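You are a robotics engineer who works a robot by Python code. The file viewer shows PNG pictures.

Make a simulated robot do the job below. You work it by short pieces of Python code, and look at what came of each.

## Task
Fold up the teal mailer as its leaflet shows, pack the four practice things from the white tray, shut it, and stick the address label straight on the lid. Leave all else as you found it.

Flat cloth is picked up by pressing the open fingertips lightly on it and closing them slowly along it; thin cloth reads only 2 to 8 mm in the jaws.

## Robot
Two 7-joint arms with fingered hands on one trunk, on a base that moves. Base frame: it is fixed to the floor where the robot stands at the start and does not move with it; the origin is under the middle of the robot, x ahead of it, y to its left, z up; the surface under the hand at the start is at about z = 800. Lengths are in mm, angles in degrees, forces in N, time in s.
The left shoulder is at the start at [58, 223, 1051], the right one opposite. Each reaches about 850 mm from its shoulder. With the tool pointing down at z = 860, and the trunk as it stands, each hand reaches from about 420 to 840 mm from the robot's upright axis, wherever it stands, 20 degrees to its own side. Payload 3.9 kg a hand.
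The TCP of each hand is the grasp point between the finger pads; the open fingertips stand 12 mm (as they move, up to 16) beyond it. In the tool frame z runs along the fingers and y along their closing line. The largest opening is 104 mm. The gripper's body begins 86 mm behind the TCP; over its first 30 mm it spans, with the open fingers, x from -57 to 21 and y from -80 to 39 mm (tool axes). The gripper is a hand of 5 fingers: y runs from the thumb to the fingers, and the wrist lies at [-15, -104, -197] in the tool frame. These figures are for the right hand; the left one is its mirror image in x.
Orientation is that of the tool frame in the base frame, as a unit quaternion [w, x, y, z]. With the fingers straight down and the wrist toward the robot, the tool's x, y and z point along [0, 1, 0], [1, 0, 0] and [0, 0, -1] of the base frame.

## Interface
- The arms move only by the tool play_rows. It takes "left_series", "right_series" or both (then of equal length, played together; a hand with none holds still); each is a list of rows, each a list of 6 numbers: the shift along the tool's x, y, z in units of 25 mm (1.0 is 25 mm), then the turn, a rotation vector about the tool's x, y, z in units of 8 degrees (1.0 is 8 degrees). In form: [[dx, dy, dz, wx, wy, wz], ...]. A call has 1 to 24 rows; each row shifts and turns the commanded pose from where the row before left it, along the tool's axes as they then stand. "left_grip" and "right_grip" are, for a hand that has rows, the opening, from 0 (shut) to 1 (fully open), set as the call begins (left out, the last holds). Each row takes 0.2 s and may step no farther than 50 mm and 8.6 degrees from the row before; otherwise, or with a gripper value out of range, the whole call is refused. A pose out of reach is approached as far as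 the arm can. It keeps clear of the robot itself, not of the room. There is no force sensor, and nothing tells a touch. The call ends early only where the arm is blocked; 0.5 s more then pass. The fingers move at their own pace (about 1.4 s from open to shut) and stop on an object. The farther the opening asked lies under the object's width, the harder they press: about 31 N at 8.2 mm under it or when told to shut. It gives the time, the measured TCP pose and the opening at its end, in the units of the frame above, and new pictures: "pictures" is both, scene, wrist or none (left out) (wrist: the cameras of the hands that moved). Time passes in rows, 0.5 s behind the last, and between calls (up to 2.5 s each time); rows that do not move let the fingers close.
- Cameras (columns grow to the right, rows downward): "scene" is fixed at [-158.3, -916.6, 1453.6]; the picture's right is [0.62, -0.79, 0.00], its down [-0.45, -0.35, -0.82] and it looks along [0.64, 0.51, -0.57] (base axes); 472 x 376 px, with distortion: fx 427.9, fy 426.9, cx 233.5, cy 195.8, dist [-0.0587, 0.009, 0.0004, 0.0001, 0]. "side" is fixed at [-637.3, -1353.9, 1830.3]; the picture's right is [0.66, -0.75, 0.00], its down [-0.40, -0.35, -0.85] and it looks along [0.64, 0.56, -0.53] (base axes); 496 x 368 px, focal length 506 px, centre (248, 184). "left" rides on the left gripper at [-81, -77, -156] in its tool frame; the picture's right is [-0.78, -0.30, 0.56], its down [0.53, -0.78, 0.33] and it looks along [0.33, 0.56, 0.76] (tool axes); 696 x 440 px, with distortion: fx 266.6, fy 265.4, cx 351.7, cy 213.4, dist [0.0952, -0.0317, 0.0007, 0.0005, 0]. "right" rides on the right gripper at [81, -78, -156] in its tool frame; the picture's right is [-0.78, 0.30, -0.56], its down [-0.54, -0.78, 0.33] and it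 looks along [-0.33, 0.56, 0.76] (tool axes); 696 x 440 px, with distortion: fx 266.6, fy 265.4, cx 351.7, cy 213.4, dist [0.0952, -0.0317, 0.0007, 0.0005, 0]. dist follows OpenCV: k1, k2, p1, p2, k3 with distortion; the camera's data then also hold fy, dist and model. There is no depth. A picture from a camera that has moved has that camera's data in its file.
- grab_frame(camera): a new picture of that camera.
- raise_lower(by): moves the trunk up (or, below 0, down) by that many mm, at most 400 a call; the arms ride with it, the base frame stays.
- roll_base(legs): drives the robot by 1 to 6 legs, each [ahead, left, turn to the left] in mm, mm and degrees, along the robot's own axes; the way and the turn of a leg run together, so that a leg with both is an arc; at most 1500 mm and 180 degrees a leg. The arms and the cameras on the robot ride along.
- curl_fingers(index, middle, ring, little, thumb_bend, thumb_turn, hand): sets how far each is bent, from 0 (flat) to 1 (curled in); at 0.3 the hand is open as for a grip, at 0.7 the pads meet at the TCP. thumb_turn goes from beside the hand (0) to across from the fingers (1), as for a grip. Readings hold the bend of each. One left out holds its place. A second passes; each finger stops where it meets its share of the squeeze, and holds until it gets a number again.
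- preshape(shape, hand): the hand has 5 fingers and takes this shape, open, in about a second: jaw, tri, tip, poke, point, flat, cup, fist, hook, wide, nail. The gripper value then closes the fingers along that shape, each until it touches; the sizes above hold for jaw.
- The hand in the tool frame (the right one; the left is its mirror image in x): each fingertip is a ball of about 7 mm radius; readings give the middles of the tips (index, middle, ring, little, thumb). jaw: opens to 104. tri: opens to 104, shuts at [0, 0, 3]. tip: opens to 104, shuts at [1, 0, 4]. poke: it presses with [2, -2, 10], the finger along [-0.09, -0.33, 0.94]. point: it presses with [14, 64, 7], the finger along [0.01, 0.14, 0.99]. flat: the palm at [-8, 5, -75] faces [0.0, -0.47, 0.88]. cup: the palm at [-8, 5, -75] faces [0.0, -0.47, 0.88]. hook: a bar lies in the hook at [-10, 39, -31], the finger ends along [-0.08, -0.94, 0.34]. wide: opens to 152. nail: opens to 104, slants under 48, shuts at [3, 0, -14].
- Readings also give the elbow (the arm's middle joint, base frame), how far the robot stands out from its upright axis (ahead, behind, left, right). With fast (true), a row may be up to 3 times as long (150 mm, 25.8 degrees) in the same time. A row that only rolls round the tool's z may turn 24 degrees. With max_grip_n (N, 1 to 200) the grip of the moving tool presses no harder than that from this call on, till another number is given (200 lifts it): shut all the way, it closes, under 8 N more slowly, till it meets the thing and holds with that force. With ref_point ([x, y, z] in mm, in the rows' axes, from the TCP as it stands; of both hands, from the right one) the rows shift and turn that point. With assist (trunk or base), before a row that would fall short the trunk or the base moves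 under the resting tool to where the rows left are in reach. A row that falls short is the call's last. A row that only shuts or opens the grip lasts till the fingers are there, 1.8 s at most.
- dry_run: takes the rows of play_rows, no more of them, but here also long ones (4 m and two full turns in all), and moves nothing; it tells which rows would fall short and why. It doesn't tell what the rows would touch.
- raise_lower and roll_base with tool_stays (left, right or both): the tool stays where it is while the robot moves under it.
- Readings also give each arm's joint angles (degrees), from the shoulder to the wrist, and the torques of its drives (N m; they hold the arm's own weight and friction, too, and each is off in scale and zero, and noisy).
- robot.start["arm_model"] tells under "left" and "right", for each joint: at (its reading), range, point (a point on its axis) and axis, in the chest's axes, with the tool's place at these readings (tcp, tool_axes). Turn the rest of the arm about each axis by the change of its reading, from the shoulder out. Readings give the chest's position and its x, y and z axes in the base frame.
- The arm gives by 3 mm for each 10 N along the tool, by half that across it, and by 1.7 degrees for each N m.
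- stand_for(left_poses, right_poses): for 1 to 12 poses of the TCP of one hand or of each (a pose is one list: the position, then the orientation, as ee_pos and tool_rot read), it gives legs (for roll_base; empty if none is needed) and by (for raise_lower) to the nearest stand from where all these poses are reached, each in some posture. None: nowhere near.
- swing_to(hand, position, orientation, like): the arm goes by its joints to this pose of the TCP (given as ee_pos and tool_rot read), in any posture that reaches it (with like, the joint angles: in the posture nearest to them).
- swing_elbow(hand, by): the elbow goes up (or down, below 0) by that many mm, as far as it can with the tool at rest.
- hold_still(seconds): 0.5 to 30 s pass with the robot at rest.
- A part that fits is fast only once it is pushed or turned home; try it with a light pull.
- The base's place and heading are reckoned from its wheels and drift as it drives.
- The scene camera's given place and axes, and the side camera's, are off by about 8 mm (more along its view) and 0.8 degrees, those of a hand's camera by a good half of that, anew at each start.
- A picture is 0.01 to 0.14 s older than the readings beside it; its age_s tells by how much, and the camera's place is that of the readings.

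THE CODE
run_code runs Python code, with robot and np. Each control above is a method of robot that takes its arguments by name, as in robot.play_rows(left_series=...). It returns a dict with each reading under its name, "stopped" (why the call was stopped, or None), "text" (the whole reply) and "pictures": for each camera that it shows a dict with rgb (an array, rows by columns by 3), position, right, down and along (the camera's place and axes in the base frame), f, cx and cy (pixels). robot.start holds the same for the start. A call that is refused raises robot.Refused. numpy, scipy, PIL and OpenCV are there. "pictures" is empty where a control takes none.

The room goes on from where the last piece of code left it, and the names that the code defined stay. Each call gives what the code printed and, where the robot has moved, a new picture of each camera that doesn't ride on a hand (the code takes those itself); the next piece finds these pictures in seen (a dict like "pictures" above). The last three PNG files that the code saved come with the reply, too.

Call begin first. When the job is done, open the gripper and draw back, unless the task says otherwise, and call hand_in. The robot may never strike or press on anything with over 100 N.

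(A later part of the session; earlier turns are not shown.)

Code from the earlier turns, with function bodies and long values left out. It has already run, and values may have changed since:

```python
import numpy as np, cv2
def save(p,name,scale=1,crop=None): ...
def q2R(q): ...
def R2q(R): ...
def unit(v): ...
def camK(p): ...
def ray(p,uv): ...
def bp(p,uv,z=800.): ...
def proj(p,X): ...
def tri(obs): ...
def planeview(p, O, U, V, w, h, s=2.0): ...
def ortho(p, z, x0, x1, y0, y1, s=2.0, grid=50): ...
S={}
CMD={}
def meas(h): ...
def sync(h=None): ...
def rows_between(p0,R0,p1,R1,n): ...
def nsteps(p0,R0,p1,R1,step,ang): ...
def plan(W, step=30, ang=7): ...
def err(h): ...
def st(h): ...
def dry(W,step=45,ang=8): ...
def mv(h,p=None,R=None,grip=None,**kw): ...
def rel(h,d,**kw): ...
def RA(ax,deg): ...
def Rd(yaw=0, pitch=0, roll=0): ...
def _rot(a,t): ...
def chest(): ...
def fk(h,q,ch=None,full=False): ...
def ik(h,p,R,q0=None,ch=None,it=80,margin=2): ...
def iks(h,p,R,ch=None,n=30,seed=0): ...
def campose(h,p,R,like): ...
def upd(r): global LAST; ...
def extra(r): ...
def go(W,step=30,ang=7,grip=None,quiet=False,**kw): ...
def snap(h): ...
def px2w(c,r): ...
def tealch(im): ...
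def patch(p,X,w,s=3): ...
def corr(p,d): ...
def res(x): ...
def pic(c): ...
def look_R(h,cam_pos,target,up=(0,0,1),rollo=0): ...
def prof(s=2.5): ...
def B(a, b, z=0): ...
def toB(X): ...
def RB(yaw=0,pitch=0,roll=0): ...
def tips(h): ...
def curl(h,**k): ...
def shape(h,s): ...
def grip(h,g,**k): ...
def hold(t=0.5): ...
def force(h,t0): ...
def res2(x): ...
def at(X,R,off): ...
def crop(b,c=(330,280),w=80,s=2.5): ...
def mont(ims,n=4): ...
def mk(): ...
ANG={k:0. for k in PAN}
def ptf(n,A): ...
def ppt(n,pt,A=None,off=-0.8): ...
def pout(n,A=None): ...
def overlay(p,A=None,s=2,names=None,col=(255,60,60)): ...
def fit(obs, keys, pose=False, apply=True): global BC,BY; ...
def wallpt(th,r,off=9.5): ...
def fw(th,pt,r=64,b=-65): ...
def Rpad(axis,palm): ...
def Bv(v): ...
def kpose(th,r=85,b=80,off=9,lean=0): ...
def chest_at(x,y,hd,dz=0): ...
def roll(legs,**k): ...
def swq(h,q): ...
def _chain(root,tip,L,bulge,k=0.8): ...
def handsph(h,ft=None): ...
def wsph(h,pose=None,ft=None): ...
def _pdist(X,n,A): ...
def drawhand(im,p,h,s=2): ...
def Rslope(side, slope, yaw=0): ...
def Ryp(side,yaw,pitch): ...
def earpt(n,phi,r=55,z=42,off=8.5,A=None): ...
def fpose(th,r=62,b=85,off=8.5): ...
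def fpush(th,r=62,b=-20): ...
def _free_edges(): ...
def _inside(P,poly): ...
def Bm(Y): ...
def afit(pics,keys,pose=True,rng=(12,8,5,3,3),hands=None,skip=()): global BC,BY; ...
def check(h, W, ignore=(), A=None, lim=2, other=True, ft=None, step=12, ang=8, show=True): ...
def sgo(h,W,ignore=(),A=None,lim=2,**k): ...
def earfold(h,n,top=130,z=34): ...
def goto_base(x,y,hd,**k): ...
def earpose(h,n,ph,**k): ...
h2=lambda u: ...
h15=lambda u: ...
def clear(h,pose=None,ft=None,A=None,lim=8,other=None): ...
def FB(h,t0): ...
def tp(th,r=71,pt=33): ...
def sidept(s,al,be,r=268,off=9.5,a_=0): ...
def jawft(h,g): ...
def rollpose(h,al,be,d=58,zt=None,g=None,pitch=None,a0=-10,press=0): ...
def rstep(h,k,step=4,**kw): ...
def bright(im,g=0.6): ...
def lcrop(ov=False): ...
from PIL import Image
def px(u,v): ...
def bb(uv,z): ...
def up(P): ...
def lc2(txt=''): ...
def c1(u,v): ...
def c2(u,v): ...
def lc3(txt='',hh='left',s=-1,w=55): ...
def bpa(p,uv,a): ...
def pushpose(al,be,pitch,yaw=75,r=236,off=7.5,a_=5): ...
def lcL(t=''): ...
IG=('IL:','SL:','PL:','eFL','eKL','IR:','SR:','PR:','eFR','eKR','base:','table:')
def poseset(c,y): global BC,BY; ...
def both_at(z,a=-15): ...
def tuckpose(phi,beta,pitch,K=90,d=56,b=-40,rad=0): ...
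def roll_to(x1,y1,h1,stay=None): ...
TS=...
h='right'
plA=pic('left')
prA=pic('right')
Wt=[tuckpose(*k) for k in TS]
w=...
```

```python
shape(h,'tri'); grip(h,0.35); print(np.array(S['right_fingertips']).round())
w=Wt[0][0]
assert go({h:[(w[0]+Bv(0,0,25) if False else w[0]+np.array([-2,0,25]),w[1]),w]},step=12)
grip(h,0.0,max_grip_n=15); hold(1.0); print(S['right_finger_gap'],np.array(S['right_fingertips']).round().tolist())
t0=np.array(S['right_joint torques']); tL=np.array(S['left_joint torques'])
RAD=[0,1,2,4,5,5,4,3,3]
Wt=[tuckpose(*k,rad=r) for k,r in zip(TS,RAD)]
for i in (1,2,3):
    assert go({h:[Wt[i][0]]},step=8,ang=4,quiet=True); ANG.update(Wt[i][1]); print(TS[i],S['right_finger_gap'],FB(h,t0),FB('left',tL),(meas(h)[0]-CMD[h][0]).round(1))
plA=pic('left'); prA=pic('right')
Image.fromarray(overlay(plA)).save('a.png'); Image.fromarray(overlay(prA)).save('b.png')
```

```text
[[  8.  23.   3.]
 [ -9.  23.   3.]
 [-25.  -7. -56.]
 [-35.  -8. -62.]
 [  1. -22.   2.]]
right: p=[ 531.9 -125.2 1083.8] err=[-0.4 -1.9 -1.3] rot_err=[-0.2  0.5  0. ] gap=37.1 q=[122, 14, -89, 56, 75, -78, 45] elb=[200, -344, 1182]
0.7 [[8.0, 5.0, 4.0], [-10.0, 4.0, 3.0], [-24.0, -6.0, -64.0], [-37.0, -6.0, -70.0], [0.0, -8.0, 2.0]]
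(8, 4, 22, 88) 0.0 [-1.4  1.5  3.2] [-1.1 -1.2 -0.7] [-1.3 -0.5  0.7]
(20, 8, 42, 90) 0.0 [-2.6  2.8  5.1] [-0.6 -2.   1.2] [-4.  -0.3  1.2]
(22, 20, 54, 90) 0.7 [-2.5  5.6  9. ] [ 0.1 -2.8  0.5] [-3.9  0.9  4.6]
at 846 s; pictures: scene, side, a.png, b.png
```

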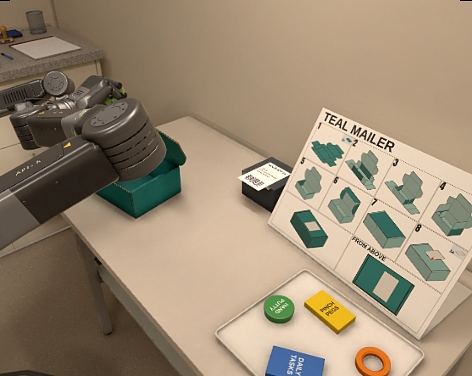

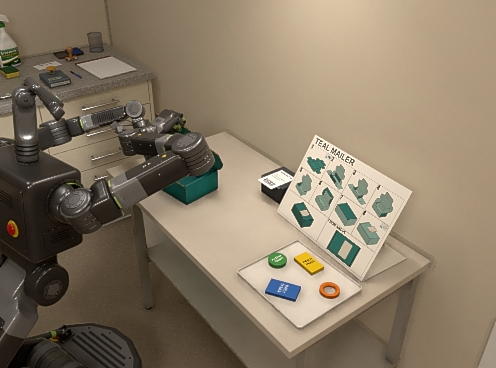

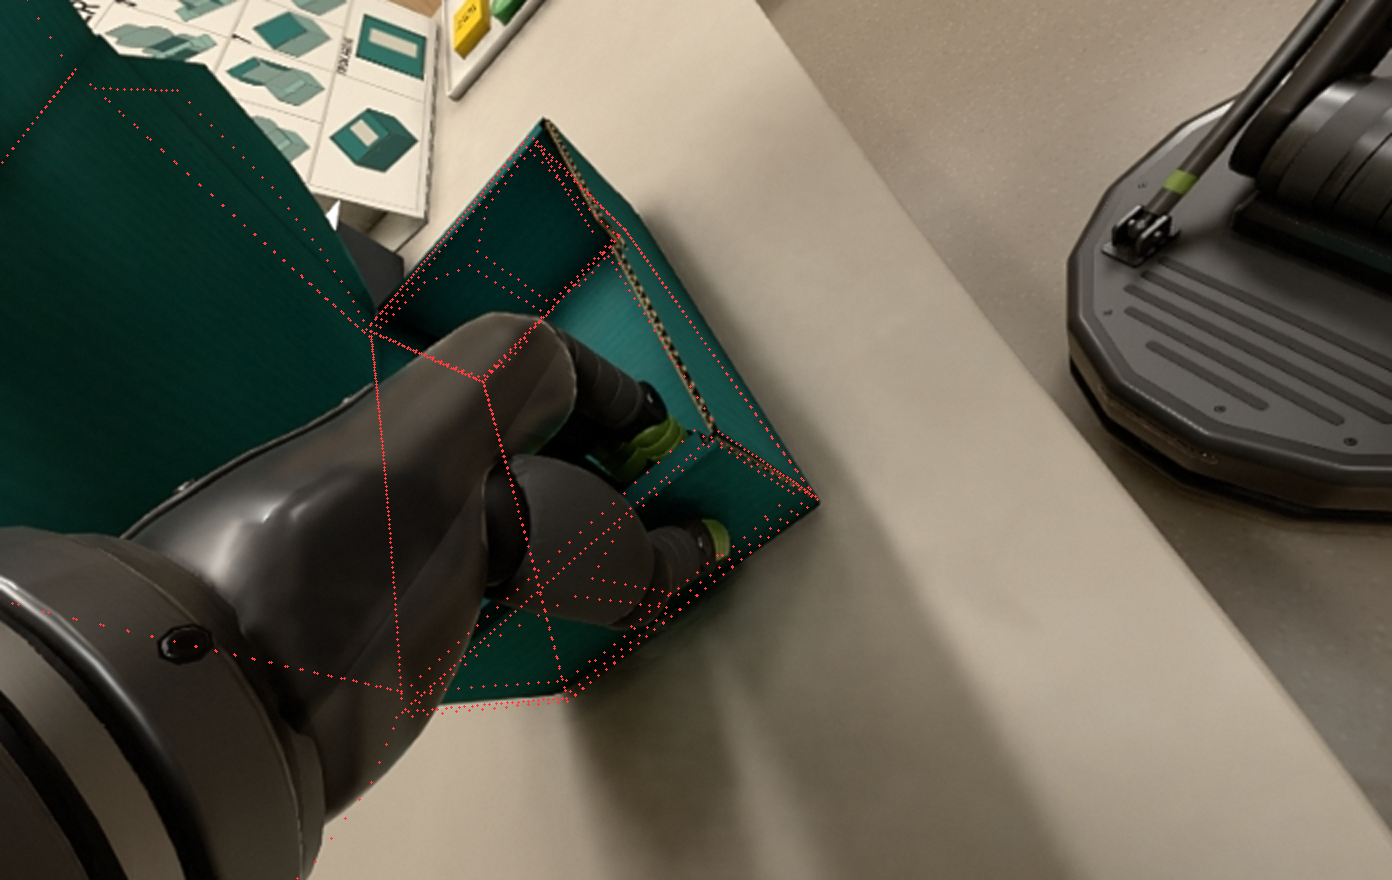

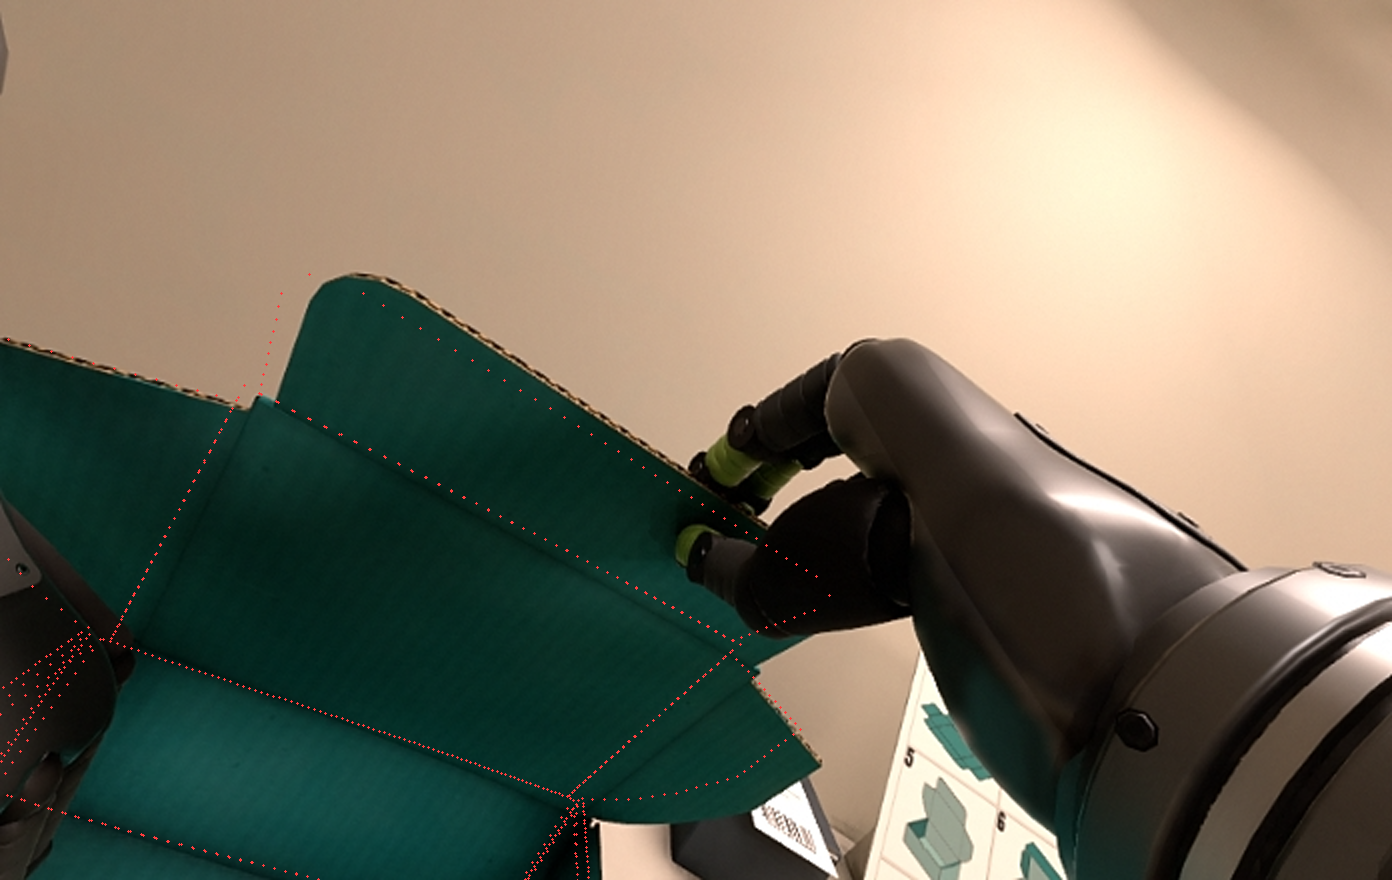

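```python
fit([(plA,'SR',(-76.5,-199.4),(545,120)),(plA,'base',(-77.5,121),(820,502)),(plA,'base',(-77.5,-121),(640,214)),(prA,'lid',(303,110.5),(258,396)),(prA,'lid',(303,-110.5),(760,672)),(prA,'DR',(273.6,-179),(822,764)),(prA,'T',(374,88),(360,273))],['lid','T'],pose=True)
afit([plA,prA],['F','K','lid','T'],skip=('IR','PR','eFR','eKR','IL','PL','eFL','eKL'),rng=(6,4,3,3))
Image.fromarray(overlay(plA)).save('a.png'); Image.fromarray(overlay(prA)).save('b.png'); print(toB(meas(h)[0]),toB(tips(h)).round())
```

```text
{'lid': np.float64(22.7), 'T': np.float64(15.7)} [416.3 -86.7] -2.94 res [ 1.1 -1.4  1.8  3.5  1.7 -0.8 -4.  -1.9 -2.2 -1.6  0.7 -0.3  4.   6.3]
{'F': 89.2, 'K': 87.5, 'lid': 26.5, 'T': 8.0} [416.5 -85.9] -2.05 med 0.49 n 168
[-12.5 -39.3 259.8] [[ -7. -30. 262.]
 [ -6. -47. 262.]
 [-67. -68. 295.]
 [-71. -80. 295.]
 [-15. -39. 253.]]
at 846 s; pictures: a.png, b.png
```

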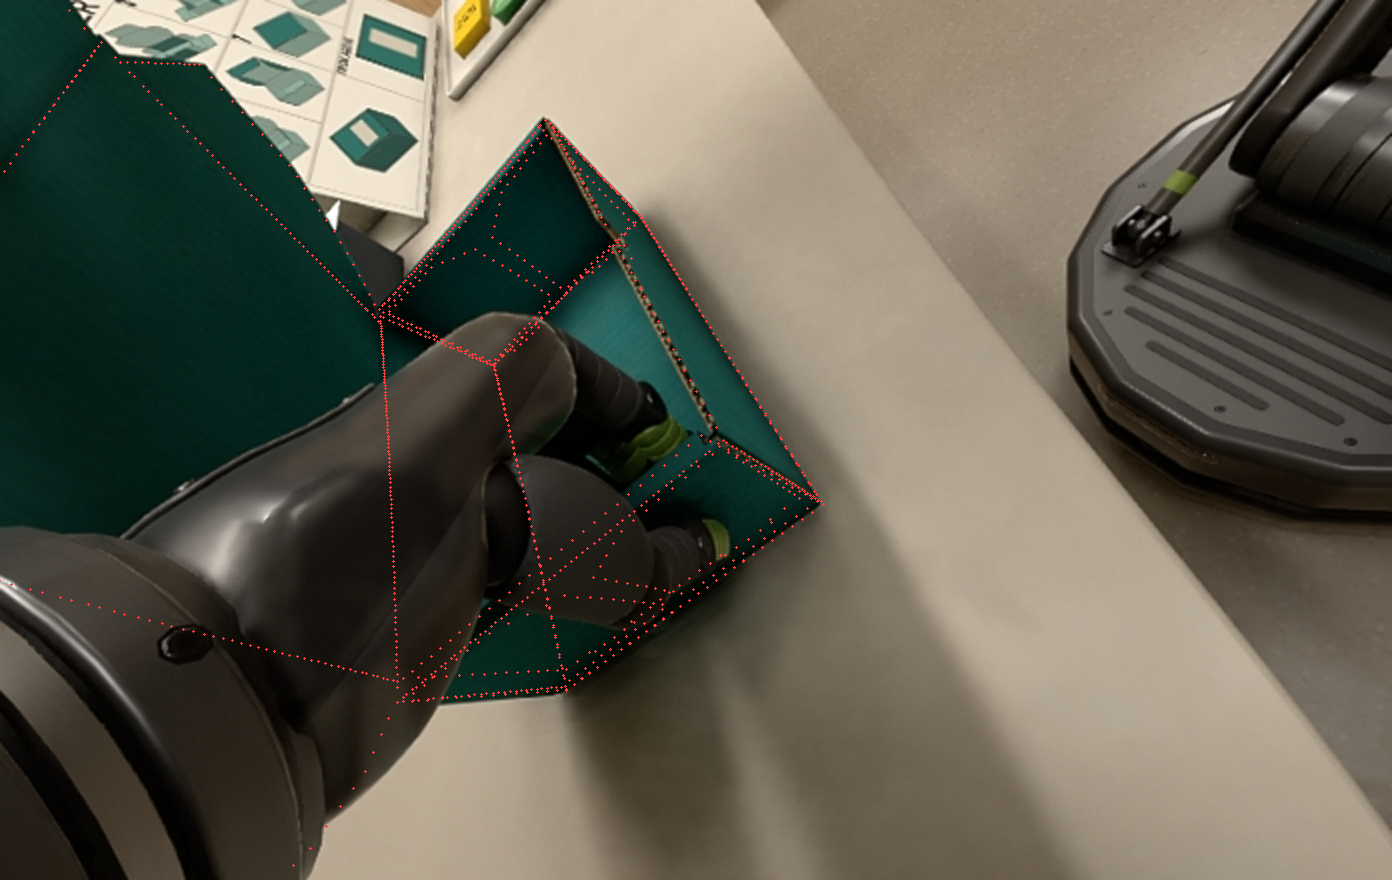

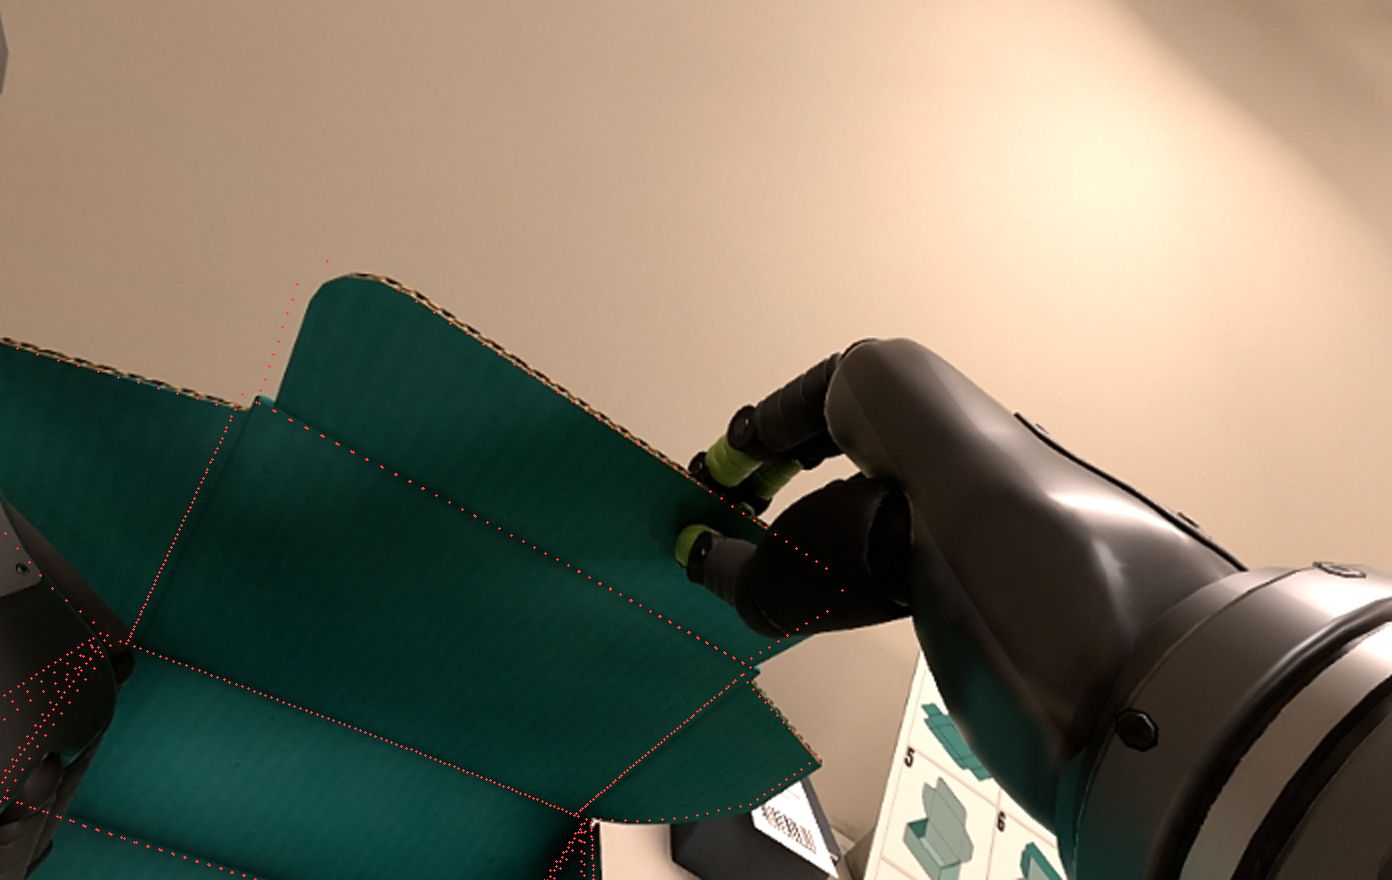

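```python
def tfit(keys=('K','lid','T'),rng=(10,6,4,3,3)):
    global plA,prA
    plA=pic('left'); prA=pic('right')
    afit([plA,prA],list(keys),skip=('IR','PR','eFR','eKR','IL','PL','eFL','eKL'),rng=rng)
for k,r in [((22,25,58,89),6),((20,40,66,89),6)]:
    w,A_=tuckpose(*k,d=52,rad=r)
    assert go({h:[w]},step=5,ang=4,quiet=True); ANG.update(A_); print(k,S['right_finger_gap'],FB(h,t0),FB('left',tL),(meas(h)[0]-CMD[h][0]).round(1))
tfit(); Image.fromarray(overlay(plA)).save('a.png'); Image.fromarray(overlay(prA)).save('b.png'); print(toB(tips(h))[[0,1,4]].round())
```

```text
(22, 25, 58, 89) 1.4 [-2.8  6.4 11.8] [ 1.3 -3.1  0.1] [-6.   1.3  5.9]
(20, 40, 66, 89) 2.4 [-2.2  8.1 13.3] [ 2.1 -4.1  1.4] [-4.8  2.   5.9]
{'K': 83.0, 'lid': 33.8, 'T': 18.4} [417.3 -89.8] -2.09 med 0.49 n 175
[[-18. -26. 250.]
 [-17. -43. 249.]
 [-26. -34. 239.]]
at 847 s; pictures: scene, side, a.png, b.png
```

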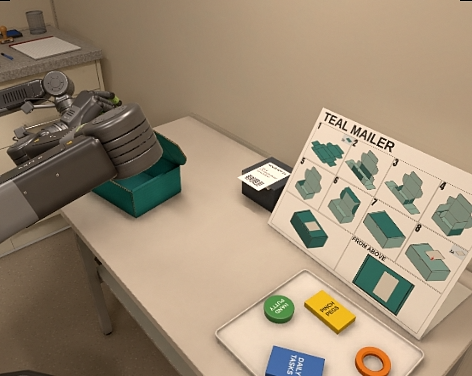

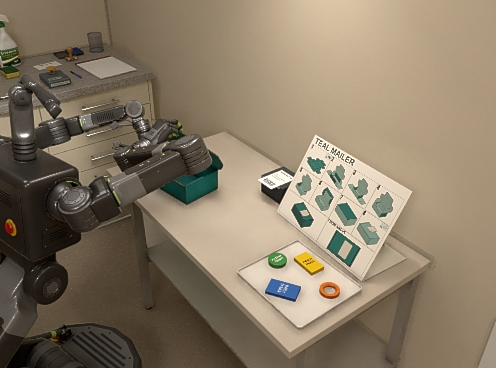

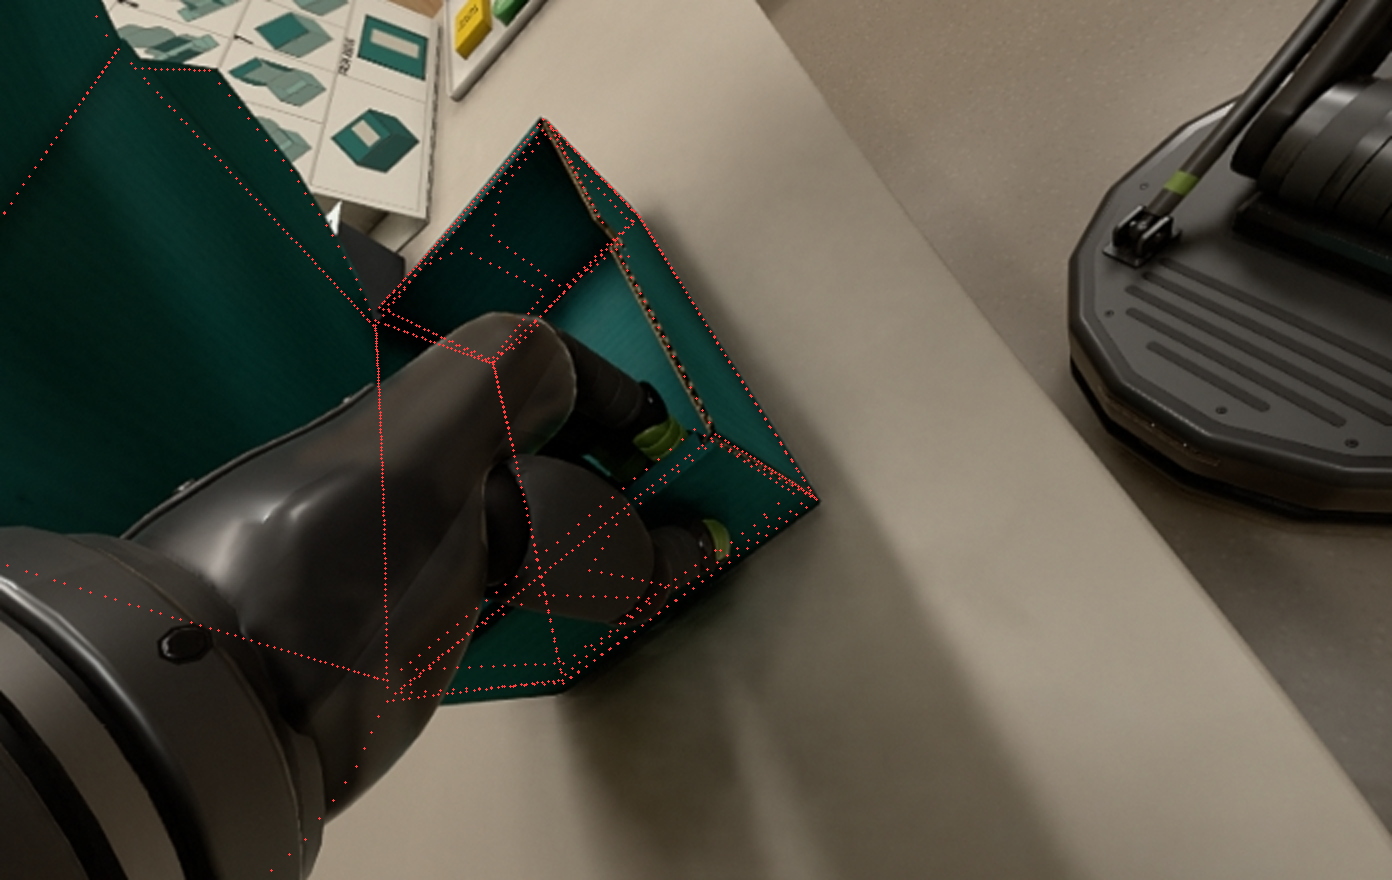

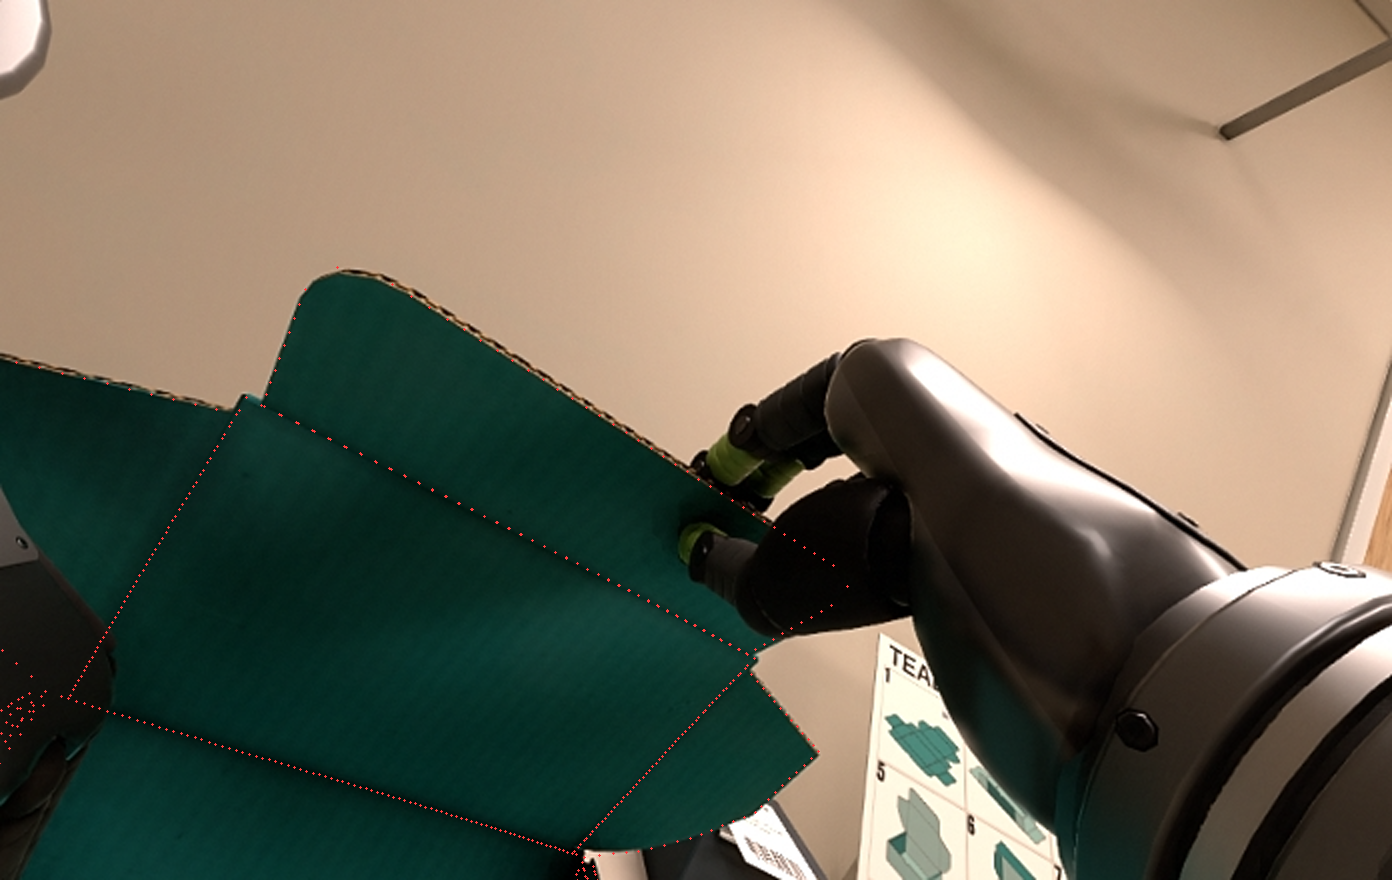

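```python
for k,r in [((20,42,74,84),6),((15,56,80,85),5),((10,70,86,86),4)]:
    w,A_=tuckpose(*k,d=52,rad=r,b=-36)
    assert go({h:[w]},step=5,ang=4,quiet=True); ANG.update(A_); print(k,S['right_finger_gap'],FB(h,t0),FB('left',tL),(meas(h)[0]-CMD[h][0]).round(1))
tfit(rng=(16,10,6,4,3,3)); Image.fromarray(overlay(plA)).save('a.png'); Image.fromarray(overlay(prA)).save('b.png'); print(toB(tips(h))[[0,1,4]].round())
```

```text
(20, 42, 74, 84) 0.6 [4.6 6.5 8.8] [ 0.7 -3.1 -0.5] [-4.1 -0.2  3.9]
(15, 56, 80, 85) 0.6 [6.7 7.4 7. ] [ 0.7 -2.7  0.9] [-3.   0.4  1.3]
(10, 70, 86, 86) 0.0 [6.5 7.2 7. ] [ 1.1 -3.   0. ] [-2.7  0.1  1.9]
{'K': 83.3, 'lid': 19.5, 'T': 71.0} [416.6 -85.7] -1.97 med 0.45 n 135
[[  5. -31. 236.]
 [  4. -45. 236.]
 [  3. -39. 223.]]
at 850 s; pictures: scene, side, a.png, b.png
```

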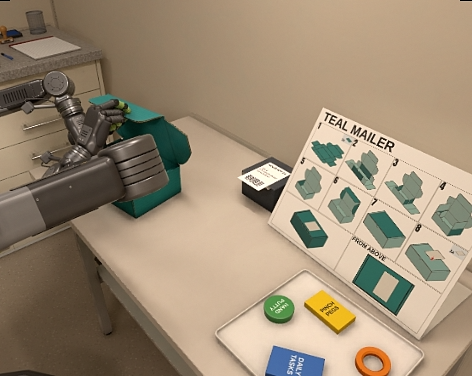

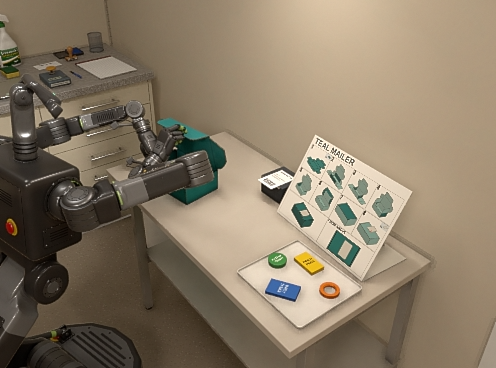

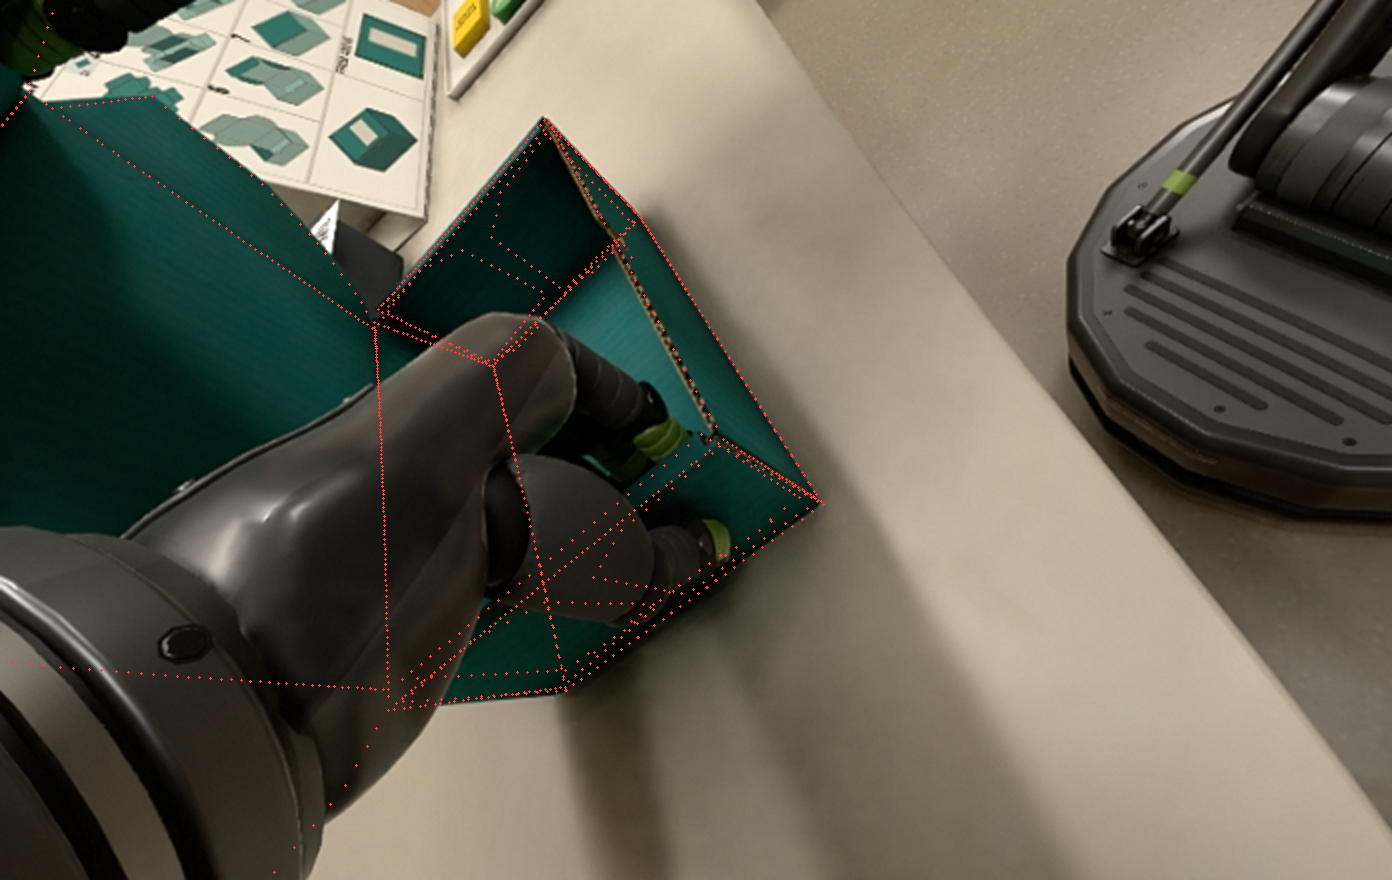

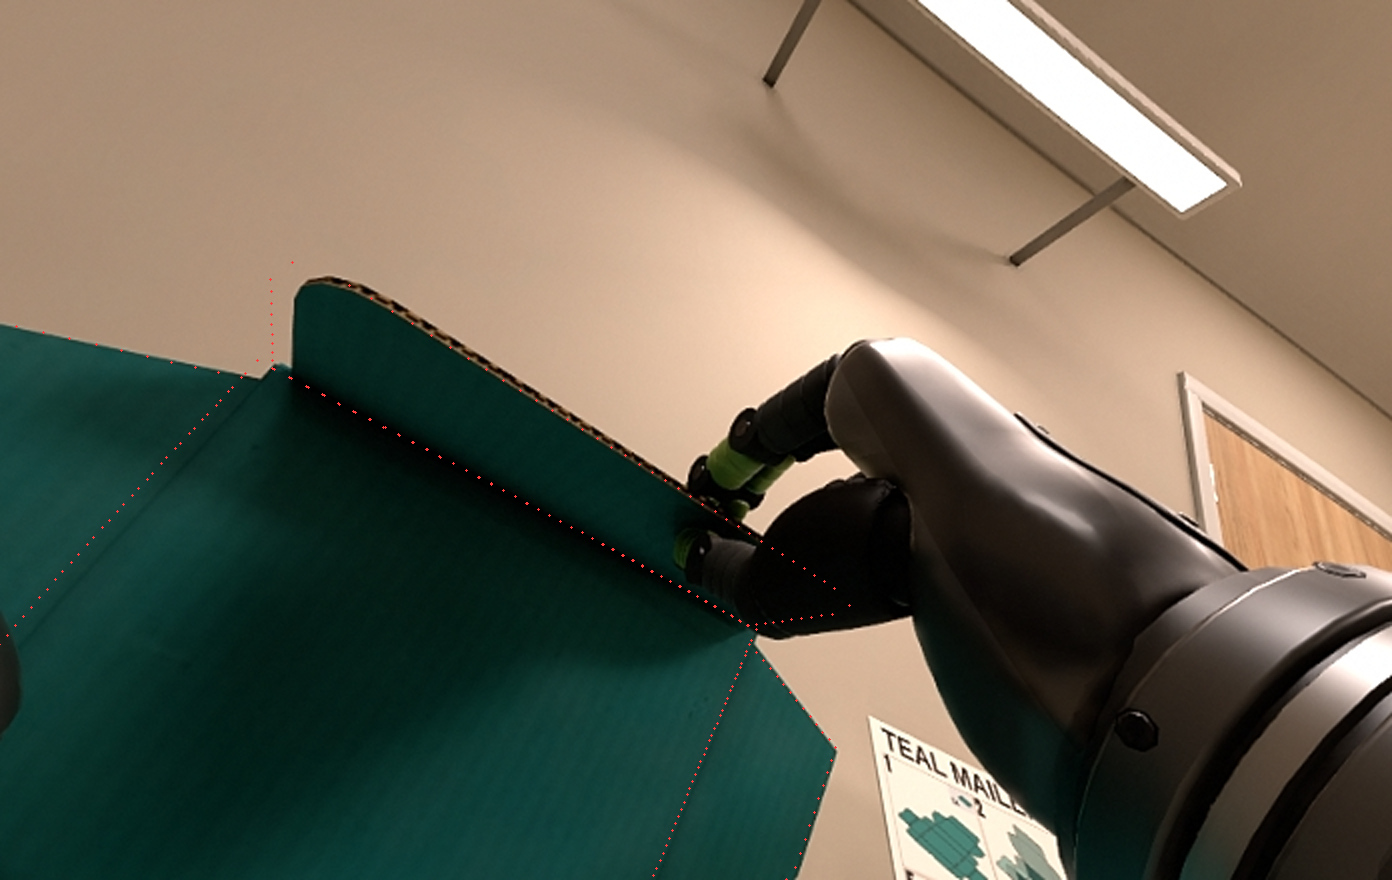

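```python
for k,r in [((5,84,90,84),2),((0,96,93,84),2)]:
    w,A_=tuckpose(*k,d=52,rad=r,b=-38)
    assert go({h:[w]},step=5,ang=4,quiet=True); ANG.update(A_); print(k,S['right_finger_gap'],(meas(h)[0]-CMD[h][0]).round(1))
tfit(); Image.fromarray(overlay(prA)).save('l.png')
for k,r in [((-6,80,76,84),0),((-14,62,50,84),0)]:
    w,A_=tuckpose(*k,d=52,rad=r,b=-38)
    assert go({h:[w]},step=6,ang=4,quiet=True); ANG.update(A_); print(k,S['right_finger_gap'],(meas(h)[0]-CMD[h][0]).round(1))
grip(h,0.5,max_grip_n=31); hold(0.5)
p,R=CMD[h]; assert go({h:[(p-R[:,2]*35,R),(p-R[:,2]*110+R[:,1]*10,R)]},step=12)
tfit(rng=(25,16,10,6,4,3,3)); Image.fromarray(overlay(plA)).save('a.png'); Image.fromarray(overlay(prA)).save('b.png')
```

```text
(5, 84, 90, 84) 0.7 [-3.3 -0.4  0.3]
(0, 96, 93, 84) 0.6 [-3.3 -0.6  1.7]
{'K': 86.2, 'lid': 3.3, 'T': 99.3} [417.  -85.8] -1.95 med 0.46 n 144
(-6, 80, 76, 84) 0.5 [-2.2 -1.1  0.5]
(-14, 62, 50, 84) 0.7 [-1.9 -2.5  0.4]
right: p=[ 416.2 -125.1 1137.5] err=[-0.8 -1.3 -0.5] rot_err=[-0.  -0.   0.1] gap=52.1 q=[118, 31, -85, 117, 24, -94, 85] elb=[183, -435, 1148]
{'K': 85.5, 'lid': -2.5, 'T': 63.1} [414.3 -85.6] -2.85 med 0.06 n 164
at 861 s; pictures: scene, side, l.png, a.png, b.png
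```

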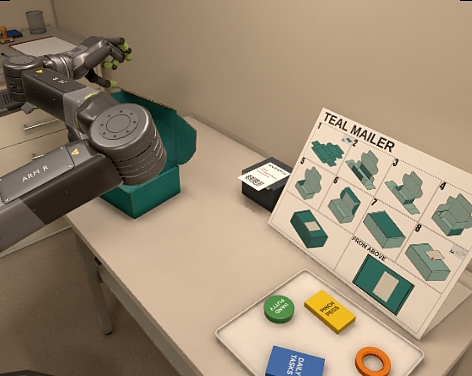

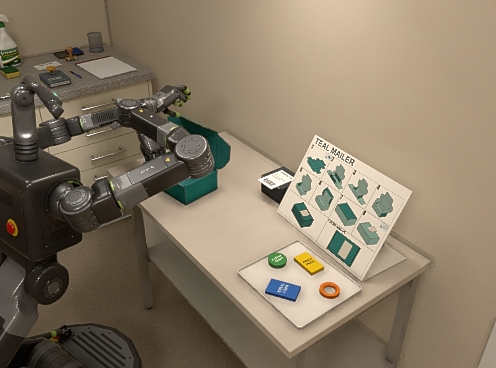

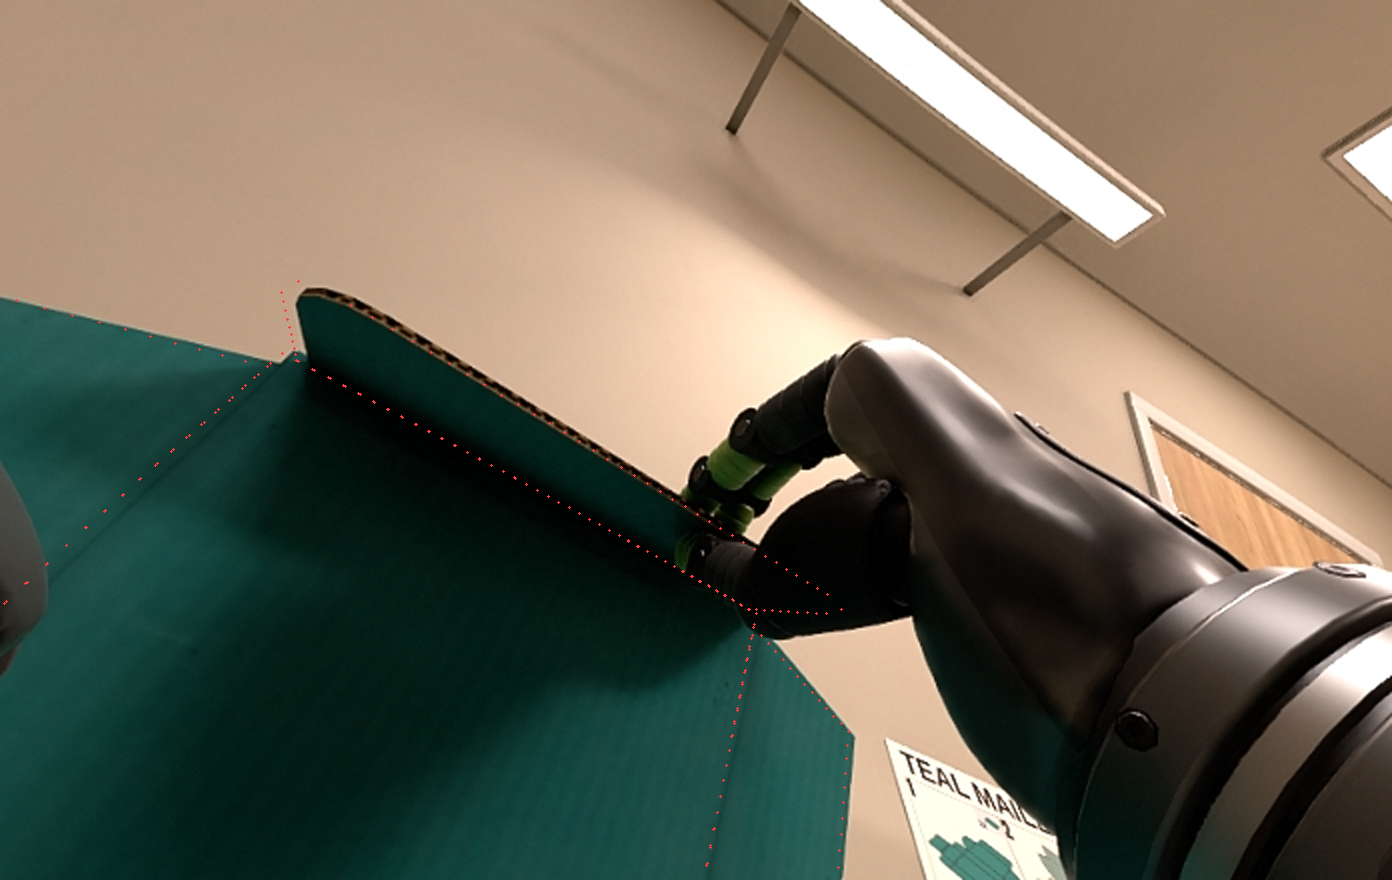

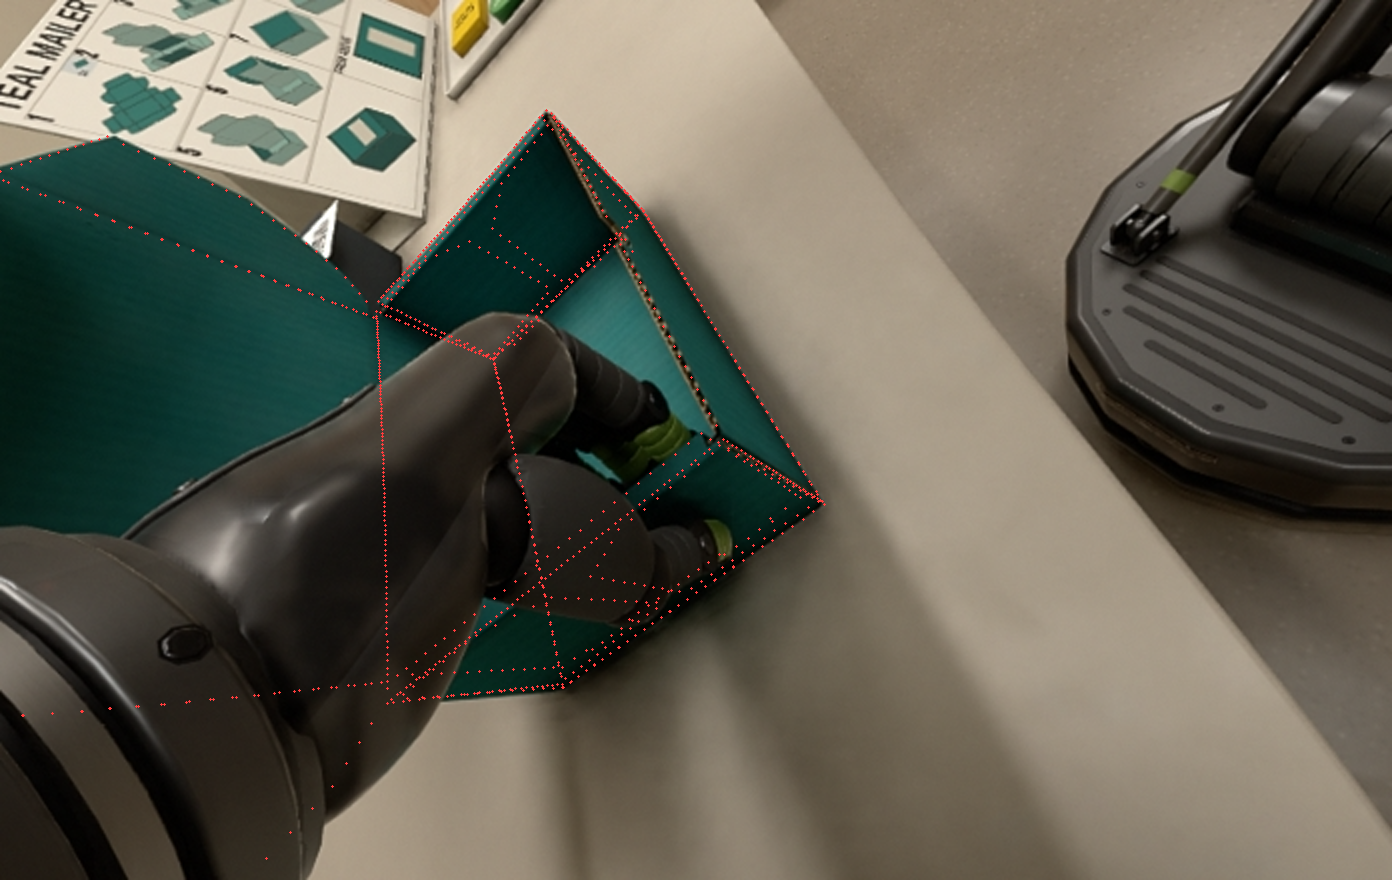

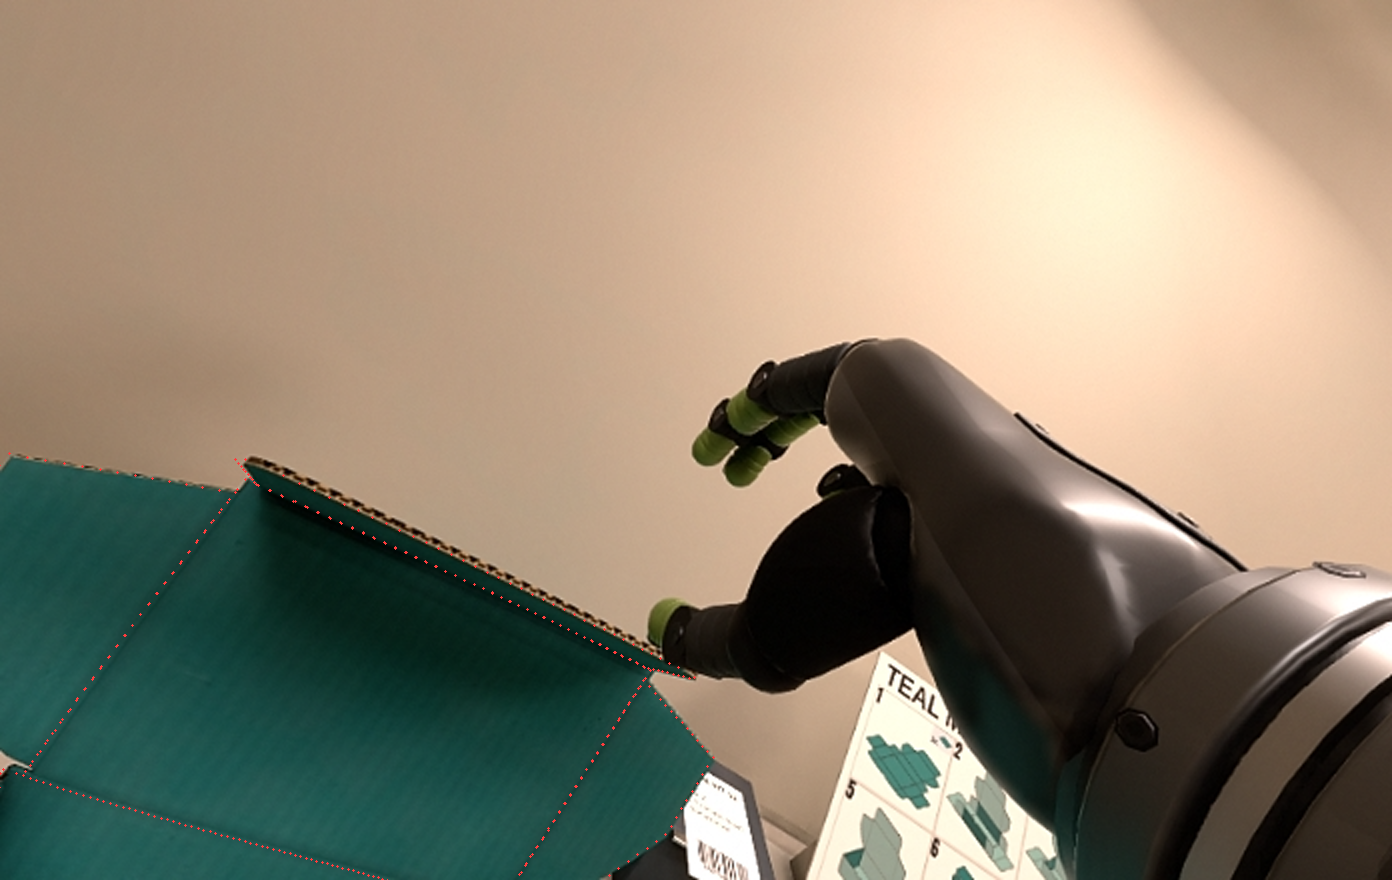

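```python
sgo('right',[(B(-90,-120,300),RB(25,35)),(B(-70,-230,230),RB(60,25))],step=25)
grip('left',0.4); hold(0.5)
sgo('left',[(B(-45,116,115),Ryp('left',90,0)),(B(-25,50,118),RB(-35,0))],step=20,ignore=IG)
grip('left',0.55)
sgo('left',[(B(-5,5,110),RB(0,0)),(B(-5,5,25),RB(0,0))],step=20); hold(0.5)
t0L=np.array(S['left_joint torques'])
mv('left',B(-5,5,-2),RB(0,0),step=5,quiet=True); print('L',FB('left',t0L))
shape('right','point'); curl('right',index=0.1); ftP={'right':np.array(S['right_fingertips'])}; print(ftP['right'].round())
tfit(('F','K','lid','T')); Image.fromarray(overlay(plA)).save('a.png'); Image.fromarray(overlay(prA)).save('b.png')
```

```text
right: p=[ 333.1 -313.5 1030.6] err=[ 0.2 -1.7 -0.9] rot_err=[ 0.3 -0.1  0.1] gap=52.1 q=[104, 80, -74, 108, 124, -52, -29] elb=[-2, -613, 1068]
left: p=[390.7 -33.4 918.8] err=[-1.1  1.  -0.7] rot_err=[-0.2 -0.1 -0. ] gap=40.9 q=[96, 27, -75, 93, 73, -70, 25] elb=[159, 297, 1046]
left: p=[408.9 -80.  826.8] err=[-0.6  0.3  0.3] rot_err=[ 0.1  0.1 -0.3] gap=56.0 q=[92, 13, -86, 88, 48, -79, 71] elb=[184, 221, 1017]
L [-2.1  3.1 26.9]
[[ 10.  86. -14.]
 [-11.  -7. -58.]
 [-25. -10. -63.]
 [-37. -10. -66.]
 [ 18.  31. -26.]]
{'F': 88.7, 'K': 83.8, 'lid': 0.9, 'T': 62.0} [417.3 -89.3] -1.94 med 0.49 n 187
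at 879 s; pictures: scene, side, a.png, b.png
```

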